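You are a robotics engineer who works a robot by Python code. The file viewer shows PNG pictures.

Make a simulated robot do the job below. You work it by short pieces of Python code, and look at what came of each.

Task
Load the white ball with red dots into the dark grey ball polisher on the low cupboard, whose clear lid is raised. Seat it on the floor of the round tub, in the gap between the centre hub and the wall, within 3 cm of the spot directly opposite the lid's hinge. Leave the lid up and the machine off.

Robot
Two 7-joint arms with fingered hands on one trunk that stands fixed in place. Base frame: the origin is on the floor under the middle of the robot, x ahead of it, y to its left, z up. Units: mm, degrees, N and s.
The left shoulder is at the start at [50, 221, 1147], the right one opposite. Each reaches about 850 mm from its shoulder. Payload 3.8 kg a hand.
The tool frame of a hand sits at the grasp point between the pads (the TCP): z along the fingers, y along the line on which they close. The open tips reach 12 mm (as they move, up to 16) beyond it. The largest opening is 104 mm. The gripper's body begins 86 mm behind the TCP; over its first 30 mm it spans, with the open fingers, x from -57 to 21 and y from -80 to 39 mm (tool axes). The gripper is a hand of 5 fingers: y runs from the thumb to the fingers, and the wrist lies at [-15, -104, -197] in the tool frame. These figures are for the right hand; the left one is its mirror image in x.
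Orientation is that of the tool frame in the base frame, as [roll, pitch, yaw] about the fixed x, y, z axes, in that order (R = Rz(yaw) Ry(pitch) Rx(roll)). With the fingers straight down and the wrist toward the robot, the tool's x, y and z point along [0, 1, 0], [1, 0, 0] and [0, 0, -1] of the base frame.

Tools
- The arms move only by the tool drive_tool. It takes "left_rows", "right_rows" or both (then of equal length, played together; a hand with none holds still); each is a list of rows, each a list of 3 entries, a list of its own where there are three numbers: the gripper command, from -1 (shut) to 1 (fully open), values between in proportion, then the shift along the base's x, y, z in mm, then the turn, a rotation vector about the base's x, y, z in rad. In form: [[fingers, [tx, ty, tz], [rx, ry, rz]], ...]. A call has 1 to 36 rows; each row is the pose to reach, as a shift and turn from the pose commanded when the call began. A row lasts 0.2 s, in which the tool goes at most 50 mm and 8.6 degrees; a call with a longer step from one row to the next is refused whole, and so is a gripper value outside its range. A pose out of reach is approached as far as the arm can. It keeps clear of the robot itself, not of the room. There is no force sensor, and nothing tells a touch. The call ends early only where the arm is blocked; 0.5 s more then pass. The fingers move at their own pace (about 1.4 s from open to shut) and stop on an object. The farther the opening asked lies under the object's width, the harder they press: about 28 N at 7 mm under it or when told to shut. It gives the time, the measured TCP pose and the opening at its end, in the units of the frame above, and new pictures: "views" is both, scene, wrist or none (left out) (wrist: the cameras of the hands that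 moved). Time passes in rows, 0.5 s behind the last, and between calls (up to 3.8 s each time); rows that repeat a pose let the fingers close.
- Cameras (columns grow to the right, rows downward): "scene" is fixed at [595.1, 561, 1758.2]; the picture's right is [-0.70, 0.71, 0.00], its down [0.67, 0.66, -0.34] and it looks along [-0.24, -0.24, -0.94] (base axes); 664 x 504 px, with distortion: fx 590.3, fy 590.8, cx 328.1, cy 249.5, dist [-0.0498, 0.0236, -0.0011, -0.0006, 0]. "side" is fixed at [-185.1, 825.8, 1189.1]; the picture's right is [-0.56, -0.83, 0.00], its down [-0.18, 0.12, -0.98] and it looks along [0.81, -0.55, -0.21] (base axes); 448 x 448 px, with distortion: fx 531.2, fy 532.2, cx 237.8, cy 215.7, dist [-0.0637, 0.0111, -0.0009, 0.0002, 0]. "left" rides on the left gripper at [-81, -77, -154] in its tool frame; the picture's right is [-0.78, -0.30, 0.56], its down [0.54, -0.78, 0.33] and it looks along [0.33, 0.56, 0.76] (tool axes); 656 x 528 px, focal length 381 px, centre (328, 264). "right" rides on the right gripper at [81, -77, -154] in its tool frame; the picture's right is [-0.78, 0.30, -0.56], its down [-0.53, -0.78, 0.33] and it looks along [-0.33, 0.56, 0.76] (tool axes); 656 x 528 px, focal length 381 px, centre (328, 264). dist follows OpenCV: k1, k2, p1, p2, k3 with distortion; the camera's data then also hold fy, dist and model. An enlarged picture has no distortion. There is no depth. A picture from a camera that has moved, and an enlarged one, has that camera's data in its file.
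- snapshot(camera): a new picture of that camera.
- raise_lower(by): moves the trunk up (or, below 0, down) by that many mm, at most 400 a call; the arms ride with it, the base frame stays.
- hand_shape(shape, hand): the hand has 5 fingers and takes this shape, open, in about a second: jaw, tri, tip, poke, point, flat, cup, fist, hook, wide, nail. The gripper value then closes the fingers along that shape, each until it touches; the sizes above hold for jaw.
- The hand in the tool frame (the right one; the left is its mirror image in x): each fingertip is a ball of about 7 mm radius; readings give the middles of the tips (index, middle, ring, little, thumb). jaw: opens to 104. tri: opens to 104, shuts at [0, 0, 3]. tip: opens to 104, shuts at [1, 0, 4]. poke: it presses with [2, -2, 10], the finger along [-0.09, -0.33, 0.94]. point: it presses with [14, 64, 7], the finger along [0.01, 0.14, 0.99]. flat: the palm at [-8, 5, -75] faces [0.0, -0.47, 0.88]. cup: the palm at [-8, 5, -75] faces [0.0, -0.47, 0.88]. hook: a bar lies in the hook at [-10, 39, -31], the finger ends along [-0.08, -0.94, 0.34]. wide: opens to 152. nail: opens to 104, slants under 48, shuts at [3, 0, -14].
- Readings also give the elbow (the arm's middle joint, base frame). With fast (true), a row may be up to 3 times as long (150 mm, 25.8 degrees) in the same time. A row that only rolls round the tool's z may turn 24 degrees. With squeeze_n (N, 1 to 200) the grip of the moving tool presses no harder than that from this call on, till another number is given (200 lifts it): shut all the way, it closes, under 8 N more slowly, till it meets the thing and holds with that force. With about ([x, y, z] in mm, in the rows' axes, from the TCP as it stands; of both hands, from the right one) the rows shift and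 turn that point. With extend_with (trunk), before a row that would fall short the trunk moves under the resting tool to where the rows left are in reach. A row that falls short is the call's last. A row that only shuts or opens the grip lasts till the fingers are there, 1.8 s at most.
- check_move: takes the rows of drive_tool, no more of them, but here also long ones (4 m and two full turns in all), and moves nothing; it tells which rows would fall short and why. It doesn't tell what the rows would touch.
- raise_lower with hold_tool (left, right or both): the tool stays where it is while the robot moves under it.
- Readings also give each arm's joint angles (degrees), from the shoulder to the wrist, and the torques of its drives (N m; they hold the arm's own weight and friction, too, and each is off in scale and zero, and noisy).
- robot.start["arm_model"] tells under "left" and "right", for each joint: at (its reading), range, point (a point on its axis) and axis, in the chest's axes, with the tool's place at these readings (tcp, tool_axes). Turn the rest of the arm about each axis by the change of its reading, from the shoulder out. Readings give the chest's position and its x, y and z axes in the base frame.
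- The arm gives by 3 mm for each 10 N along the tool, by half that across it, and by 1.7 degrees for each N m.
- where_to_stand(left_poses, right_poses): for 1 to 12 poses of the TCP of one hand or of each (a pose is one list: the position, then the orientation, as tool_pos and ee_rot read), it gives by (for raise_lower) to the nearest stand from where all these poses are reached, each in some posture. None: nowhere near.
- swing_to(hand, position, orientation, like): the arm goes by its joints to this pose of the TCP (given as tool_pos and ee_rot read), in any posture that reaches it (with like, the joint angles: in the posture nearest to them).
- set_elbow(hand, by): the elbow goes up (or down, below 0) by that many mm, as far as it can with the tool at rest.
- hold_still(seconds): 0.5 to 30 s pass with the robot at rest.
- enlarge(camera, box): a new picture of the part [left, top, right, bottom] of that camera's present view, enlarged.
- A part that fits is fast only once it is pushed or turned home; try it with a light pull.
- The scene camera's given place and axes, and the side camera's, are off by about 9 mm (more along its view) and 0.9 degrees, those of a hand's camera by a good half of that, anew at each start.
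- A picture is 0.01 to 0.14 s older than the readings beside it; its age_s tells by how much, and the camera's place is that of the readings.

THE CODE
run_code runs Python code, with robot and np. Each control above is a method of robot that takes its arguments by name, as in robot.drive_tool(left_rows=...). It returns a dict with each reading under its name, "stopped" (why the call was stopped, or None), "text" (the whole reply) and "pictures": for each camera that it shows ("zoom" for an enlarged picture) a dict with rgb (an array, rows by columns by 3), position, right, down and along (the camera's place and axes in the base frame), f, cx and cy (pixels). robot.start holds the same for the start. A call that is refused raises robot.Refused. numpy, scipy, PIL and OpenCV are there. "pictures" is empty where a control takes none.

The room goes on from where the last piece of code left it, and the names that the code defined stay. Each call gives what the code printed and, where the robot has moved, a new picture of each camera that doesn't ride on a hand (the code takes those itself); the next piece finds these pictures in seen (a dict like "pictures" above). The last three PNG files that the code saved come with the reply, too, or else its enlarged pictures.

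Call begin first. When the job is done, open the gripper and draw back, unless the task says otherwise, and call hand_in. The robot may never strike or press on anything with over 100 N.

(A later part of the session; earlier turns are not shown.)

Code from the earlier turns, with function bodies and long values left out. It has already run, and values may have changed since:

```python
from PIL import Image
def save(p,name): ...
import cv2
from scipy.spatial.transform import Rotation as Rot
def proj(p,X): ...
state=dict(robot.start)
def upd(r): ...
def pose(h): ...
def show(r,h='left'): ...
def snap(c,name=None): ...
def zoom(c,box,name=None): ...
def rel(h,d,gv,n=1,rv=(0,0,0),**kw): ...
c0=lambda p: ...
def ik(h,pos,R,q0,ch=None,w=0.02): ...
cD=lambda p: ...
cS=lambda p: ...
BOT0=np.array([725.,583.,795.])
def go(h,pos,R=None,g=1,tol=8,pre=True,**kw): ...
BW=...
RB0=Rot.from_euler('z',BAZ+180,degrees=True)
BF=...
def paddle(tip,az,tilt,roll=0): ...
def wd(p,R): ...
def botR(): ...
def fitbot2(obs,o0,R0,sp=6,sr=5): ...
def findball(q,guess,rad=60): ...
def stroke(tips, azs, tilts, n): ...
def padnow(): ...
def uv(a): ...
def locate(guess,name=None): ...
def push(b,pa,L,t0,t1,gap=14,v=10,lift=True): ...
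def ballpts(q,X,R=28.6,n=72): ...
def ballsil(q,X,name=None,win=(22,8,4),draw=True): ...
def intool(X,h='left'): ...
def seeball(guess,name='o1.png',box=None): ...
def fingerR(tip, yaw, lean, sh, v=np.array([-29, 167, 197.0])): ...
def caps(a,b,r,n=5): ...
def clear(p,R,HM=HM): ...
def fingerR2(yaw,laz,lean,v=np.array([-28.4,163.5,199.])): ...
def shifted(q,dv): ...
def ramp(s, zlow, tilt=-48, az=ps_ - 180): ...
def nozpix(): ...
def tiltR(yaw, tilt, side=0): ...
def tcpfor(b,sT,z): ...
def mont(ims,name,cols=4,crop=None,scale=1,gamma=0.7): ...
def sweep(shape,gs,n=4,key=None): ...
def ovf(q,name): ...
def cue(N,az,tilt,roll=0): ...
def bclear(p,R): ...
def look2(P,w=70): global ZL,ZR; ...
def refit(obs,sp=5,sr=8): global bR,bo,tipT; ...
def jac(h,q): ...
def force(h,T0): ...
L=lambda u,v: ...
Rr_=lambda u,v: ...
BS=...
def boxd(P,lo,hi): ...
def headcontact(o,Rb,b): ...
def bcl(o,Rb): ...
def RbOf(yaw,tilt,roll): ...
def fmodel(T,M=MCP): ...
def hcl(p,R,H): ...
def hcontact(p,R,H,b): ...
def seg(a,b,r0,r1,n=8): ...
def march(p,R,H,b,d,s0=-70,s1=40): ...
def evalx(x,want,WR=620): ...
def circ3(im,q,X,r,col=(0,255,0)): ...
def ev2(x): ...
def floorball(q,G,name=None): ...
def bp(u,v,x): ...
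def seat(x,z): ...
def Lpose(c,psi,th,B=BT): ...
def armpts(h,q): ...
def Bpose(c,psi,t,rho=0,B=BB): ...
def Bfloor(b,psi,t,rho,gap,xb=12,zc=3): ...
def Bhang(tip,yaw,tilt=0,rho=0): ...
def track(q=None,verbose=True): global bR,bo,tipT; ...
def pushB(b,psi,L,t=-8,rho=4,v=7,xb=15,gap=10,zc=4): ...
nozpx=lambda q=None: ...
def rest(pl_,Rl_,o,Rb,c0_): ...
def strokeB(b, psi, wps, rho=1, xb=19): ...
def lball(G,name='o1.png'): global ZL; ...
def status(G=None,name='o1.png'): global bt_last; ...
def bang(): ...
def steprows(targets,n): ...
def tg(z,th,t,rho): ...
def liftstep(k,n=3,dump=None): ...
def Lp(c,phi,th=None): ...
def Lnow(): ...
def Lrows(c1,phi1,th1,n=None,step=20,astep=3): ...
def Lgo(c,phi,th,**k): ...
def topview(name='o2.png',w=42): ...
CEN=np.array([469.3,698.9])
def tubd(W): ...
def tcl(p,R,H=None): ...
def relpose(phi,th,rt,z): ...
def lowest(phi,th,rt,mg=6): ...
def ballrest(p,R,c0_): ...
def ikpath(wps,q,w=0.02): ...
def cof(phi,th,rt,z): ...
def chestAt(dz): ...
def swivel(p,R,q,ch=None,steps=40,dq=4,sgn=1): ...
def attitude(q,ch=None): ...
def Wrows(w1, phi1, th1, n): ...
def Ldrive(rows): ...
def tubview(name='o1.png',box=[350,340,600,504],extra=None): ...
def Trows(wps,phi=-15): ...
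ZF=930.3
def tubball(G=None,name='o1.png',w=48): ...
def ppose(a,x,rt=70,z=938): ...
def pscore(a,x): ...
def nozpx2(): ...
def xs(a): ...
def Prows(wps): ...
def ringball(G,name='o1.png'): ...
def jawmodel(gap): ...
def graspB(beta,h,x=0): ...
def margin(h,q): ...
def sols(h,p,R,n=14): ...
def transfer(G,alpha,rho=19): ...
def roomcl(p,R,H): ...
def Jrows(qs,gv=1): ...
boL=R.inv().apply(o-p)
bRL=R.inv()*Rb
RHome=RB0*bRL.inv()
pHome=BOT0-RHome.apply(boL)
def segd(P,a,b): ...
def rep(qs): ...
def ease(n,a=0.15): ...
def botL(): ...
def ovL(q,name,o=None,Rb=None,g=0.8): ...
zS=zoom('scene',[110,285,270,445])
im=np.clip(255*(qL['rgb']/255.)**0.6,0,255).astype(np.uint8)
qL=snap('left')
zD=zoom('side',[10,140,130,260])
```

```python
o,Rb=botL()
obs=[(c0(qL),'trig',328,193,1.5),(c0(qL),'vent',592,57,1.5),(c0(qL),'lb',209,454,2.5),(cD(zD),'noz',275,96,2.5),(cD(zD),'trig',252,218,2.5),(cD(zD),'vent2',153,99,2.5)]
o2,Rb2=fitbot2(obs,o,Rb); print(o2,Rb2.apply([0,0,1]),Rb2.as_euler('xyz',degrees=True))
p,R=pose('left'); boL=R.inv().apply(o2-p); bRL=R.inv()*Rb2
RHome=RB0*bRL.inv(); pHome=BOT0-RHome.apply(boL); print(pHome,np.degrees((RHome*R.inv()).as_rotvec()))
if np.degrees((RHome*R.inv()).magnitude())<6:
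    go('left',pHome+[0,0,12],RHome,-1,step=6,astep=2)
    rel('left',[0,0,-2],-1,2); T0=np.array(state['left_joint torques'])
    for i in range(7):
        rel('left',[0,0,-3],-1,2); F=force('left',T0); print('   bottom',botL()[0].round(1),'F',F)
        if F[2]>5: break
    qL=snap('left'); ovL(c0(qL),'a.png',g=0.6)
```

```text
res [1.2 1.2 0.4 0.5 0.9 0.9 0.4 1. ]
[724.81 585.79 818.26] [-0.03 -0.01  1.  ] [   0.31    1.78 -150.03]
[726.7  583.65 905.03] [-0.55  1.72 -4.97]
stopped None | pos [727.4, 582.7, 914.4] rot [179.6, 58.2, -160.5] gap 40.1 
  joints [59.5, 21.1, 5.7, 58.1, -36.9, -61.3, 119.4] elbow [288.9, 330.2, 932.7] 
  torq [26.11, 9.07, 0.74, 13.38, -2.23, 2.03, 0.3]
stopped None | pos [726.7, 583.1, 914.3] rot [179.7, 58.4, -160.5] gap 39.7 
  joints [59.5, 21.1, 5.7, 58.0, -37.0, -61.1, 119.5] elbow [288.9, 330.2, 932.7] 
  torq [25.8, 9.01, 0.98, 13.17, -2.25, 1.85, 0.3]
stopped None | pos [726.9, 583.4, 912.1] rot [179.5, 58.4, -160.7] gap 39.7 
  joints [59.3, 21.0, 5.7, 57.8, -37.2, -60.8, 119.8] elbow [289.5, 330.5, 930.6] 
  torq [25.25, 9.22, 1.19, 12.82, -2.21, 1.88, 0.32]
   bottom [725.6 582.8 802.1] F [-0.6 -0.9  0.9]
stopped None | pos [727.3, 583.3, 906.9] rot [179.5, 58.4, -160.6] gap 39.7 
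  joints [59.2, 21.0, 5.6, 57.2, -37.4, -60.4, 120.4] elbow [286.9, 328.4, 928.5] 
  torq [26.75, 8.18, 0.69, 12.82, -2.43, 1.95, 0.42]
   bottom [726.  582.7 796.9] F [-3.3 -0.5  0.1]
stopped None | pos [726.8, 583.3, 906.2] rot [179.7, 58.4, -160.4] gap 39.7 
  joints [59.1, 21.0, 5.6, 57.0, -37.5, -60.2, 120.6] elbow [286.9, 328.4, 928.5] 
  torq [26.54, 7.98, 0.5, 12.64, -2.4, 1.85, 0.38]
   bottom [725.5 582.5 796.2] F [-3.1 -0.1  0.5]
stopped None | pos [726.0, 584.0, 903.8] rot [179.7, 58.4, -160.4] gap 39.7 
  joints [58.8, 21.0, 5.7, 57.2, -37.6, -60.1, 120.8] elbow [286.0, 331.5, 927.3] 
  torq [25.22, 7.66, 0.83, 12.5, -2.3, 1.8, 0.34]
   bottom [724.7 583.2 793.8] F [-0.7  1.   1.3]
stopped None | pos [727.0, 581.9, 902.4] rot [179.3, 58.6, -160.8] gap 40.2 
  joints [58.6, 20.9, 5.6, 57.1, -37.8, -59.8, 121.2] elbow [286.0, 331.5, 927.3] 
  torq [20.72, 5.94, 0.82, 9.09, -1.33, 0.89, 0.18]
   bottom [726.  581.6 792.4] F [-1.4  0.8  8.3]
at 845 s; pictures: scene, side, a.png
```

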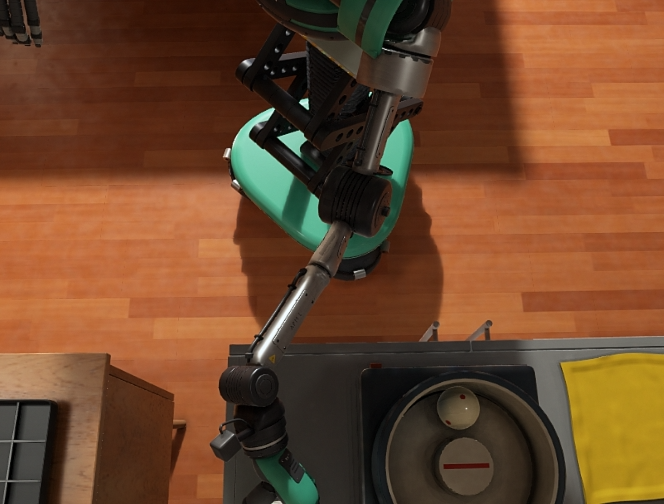

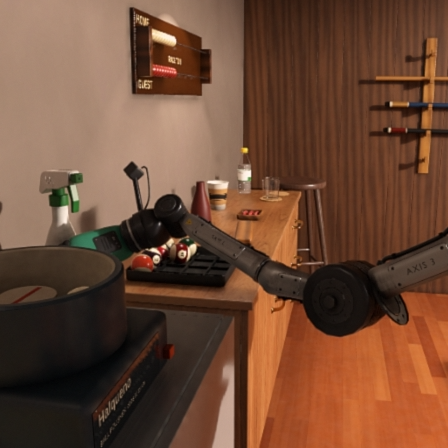

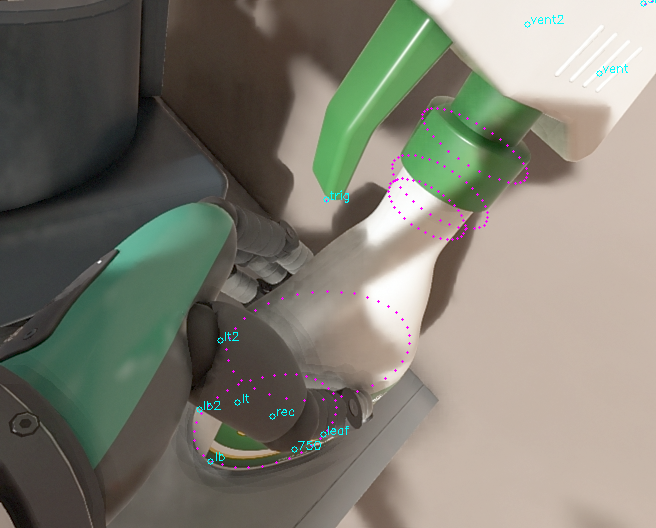

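```python
rows=[[g_,[0,0,0],[0,0,0]] for g_ in (-0.4,-0.3,-0.2,-0.1,0.0,0.15,0.3,0.5,0.7,0.9,0.9)]
r=upd(robot.drive_tool(left_rows=rows)); show(r,'left')
qL=snap('left'); ovL(c0(qL),'a.png',g=0.6)
p,R=pose('left'); o,Rb=botL(); Wb=o+Rb.apply(BS); H=jawmodel(state['left_finger_gap'])
for d in (0,20,40,60,90,120):
    pp=p-R.apply([0,0,d]); W=pp+R.apply(H[:,:3]); D=np.linalg.norm(W[:,None]-Wb[None],axis=2)-H[:,3:4]; print(d,D.min().round(1),roomcl(pp,R,H))
```

```text
stopped None | pos [726.6, 583.3, 899.6] rot [179.6, 58.3, -160.5] gap 95.9 
  joints [58.8, 20.9, 5.6, 56.2, -37.8, -59.4, 121.5] elbow [286.0, 331.5, 927.3] 
  torq [20.18, 6.59, 1.22, 8.82, -1.19, 0.74, -0.09]
0 15.6 (63, 6, 555)
20 20.8 (73, -4, 539)
40 24.7 (84, -10, 523)
60 31.9 (94, -12, 507)
90 50.9 (110, -13, 483)
120 73.8 (126, -13, 459)
at 849 s; pictures: scene, side, a.png
```

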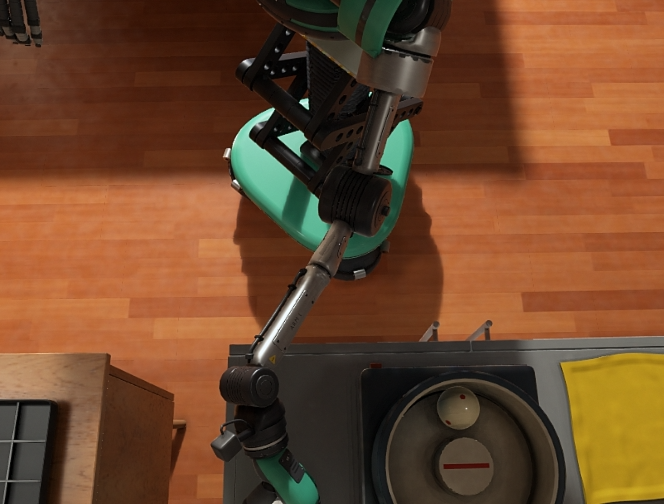

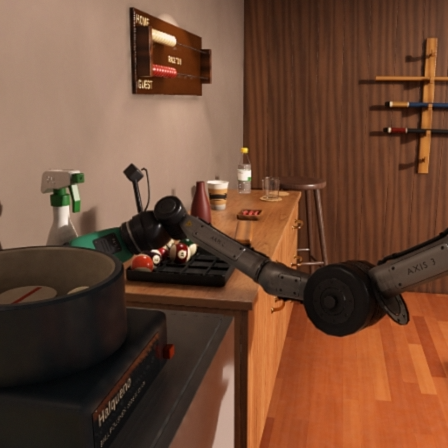

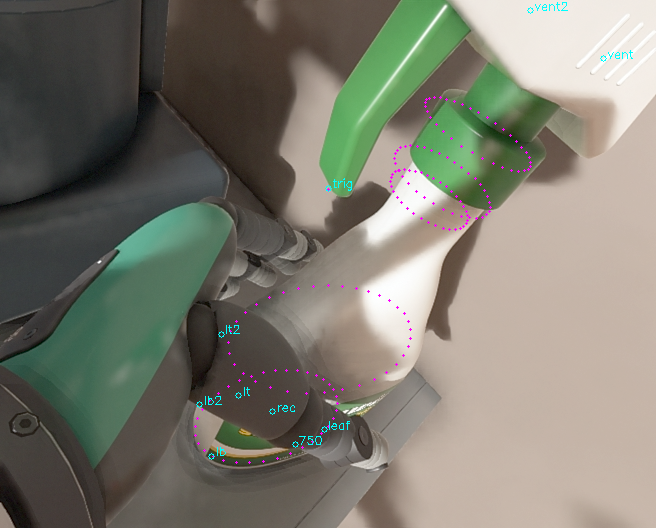

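```python
p,R=pose('left')
go('left',p-R.apply([0,0,100]),R,0.9,step=12)
p,R=pose('left')
go('left',p+[-15,-90,45],R,0.9,step=25)
qL=snap('left'); ovL(c0(qL),'a.png',BOT0,RB0,g=0.6)
zD=zoom('side',[10,140,130,260]); ovL(cD(zD),'b.png',BOT0,RB0)
A=Image.fromarray(robot.start['pictures']['side']['rgb']).crop((10,140,130,260)).resize((448,448),Image.BICUBIC)
B=Image.fromarray(snap('side')['rgb']).crop((10,140,130,260)).resize((448,448),Image.BICUBIC)
Image.fromarray(np.hstack([np.array(A),np.array(B)])).save('c.png')
```

```text
stopped None | pos [645.8, 554.5, 952.3] rot [179.6, 58.3, -160.5] gap 95.9 
  joints [43.9, 20.8, 10.4, 89.5, -31.3, -75.5, 109.5] elbow [236.6, 329.7, 877.3] 
  torq [16.91, 7.79, 1.49, 7.05, -0.98, 0.86, -0.11]
stopped None | pos [630.3, 464.4, 996.5] rot [179.6, 58.4, -160.6] gap 95.9 
  joints [45.2, 15.0, 3.0, 101.3, -37.7, -89.3, 107.8] elbow [247.8, 298.2, 873.4] 
  torq [16.37, 3.82, 1.49, 6.69, -1.01, 0.86, -0.1]
at 853 s; pictures: scene, side, a.png, b.png, c.png
```

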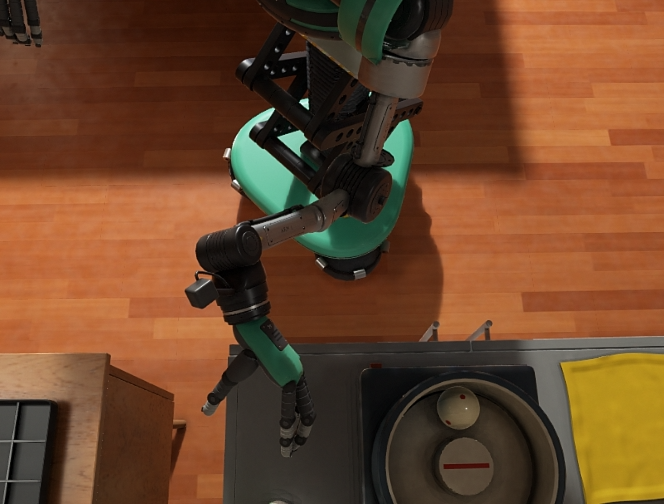

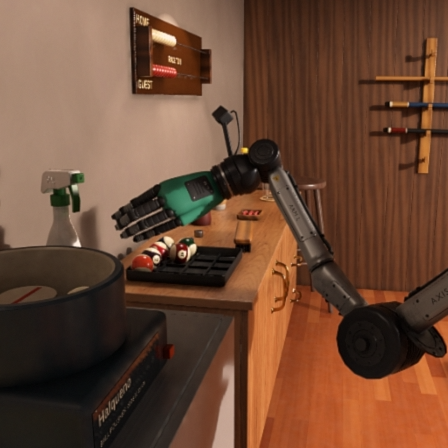

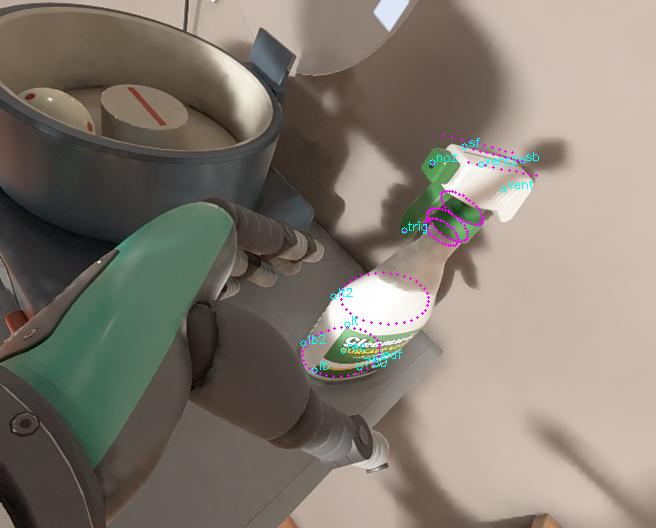

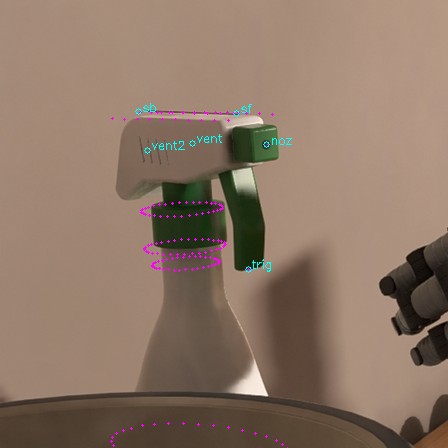

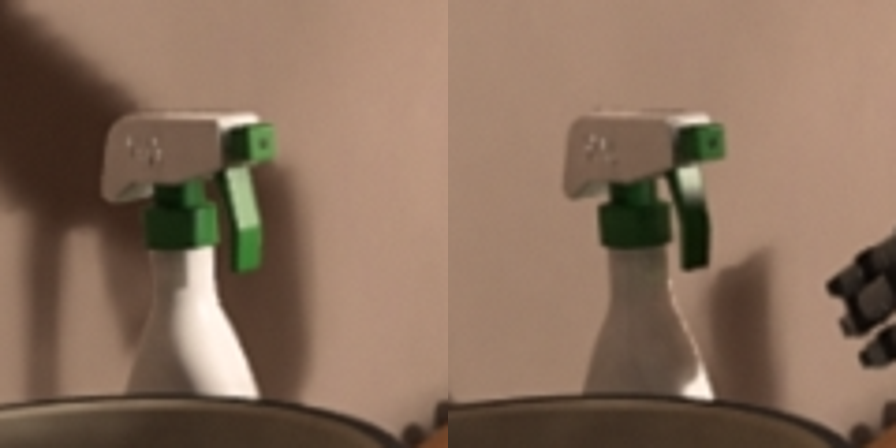

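```python
p,R=pose('left')
R2=Rot.from_euler('z',-15,degrees=True)*R
try: go('left',[590,260,1040],R2,1,step=30)
except RuntimeError as e: print(e)
upd(robot.hold_still(seconds=5))
G=np.r_[CEN+uv(-134)[:2]*73,ZF]
print(tubball(G))
s=snap('scene'); 
Image.fromarray(np.hstack([robot.start['pictures']['scene']['rgb'],s['rgb']])).save('a.png')
zoom('scene',[345,340,590,504],'b.png'); snap('left','c.png')
```

```text
stopped None | pos [591.8, 258.0, 1040.5] rot [179.4, 58.5, -175.5] gap 97.7 
  joints [46.5, 7.5, -18.3, 118.6, -40.8, -107.3, 104.4] elbow [257.0, 247.7, 871.3] 
  torq [15.51, -0.82, 1.72, 4.34, -0.78, 0.9, -0.13]
ball [417.1 644.  935.2] on floor [416.1 644.5 930.3] inl 70 r 76.1 az -134.4
[416.08 644.46 930.3 ]
at 864 s; pictures: scene, side, a.png, b.png, c.png
```

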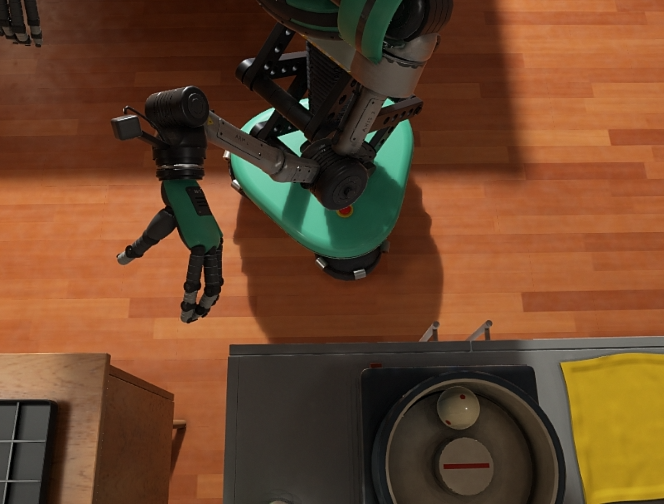

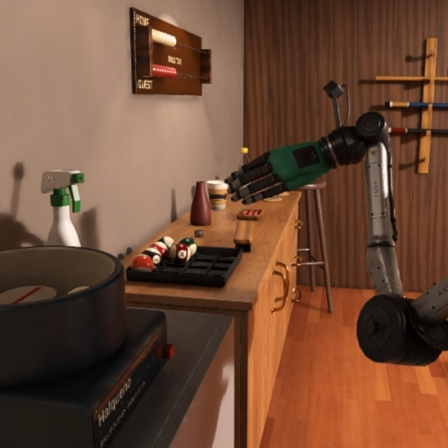

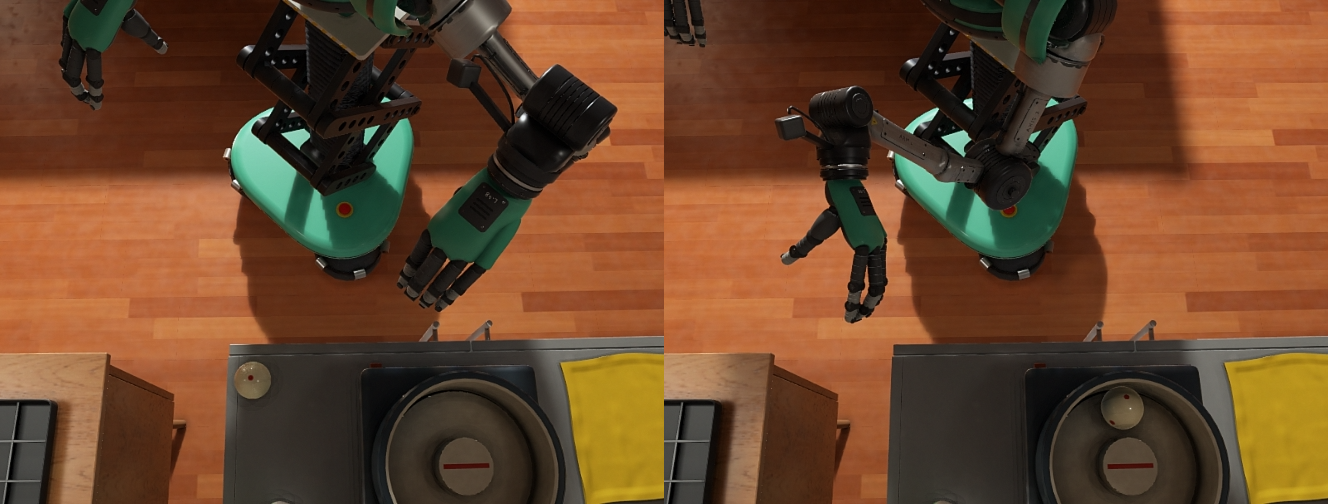

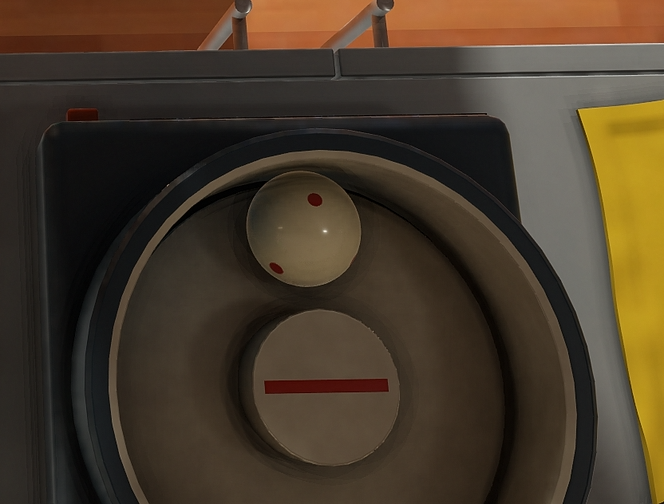

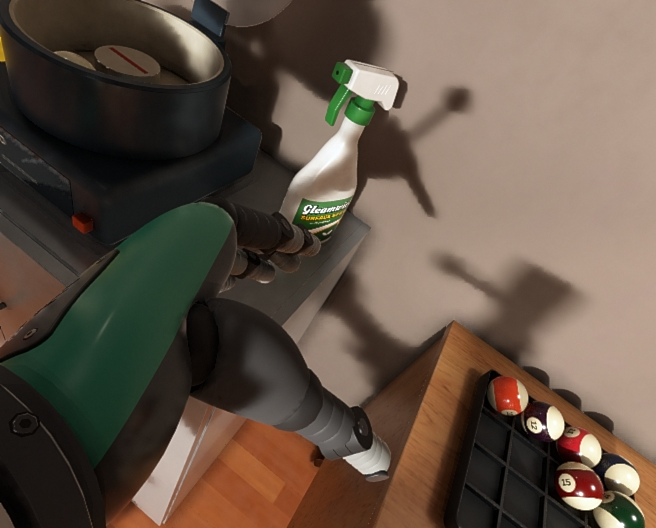

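Request:
hand_in()

```text
Handed in.
```

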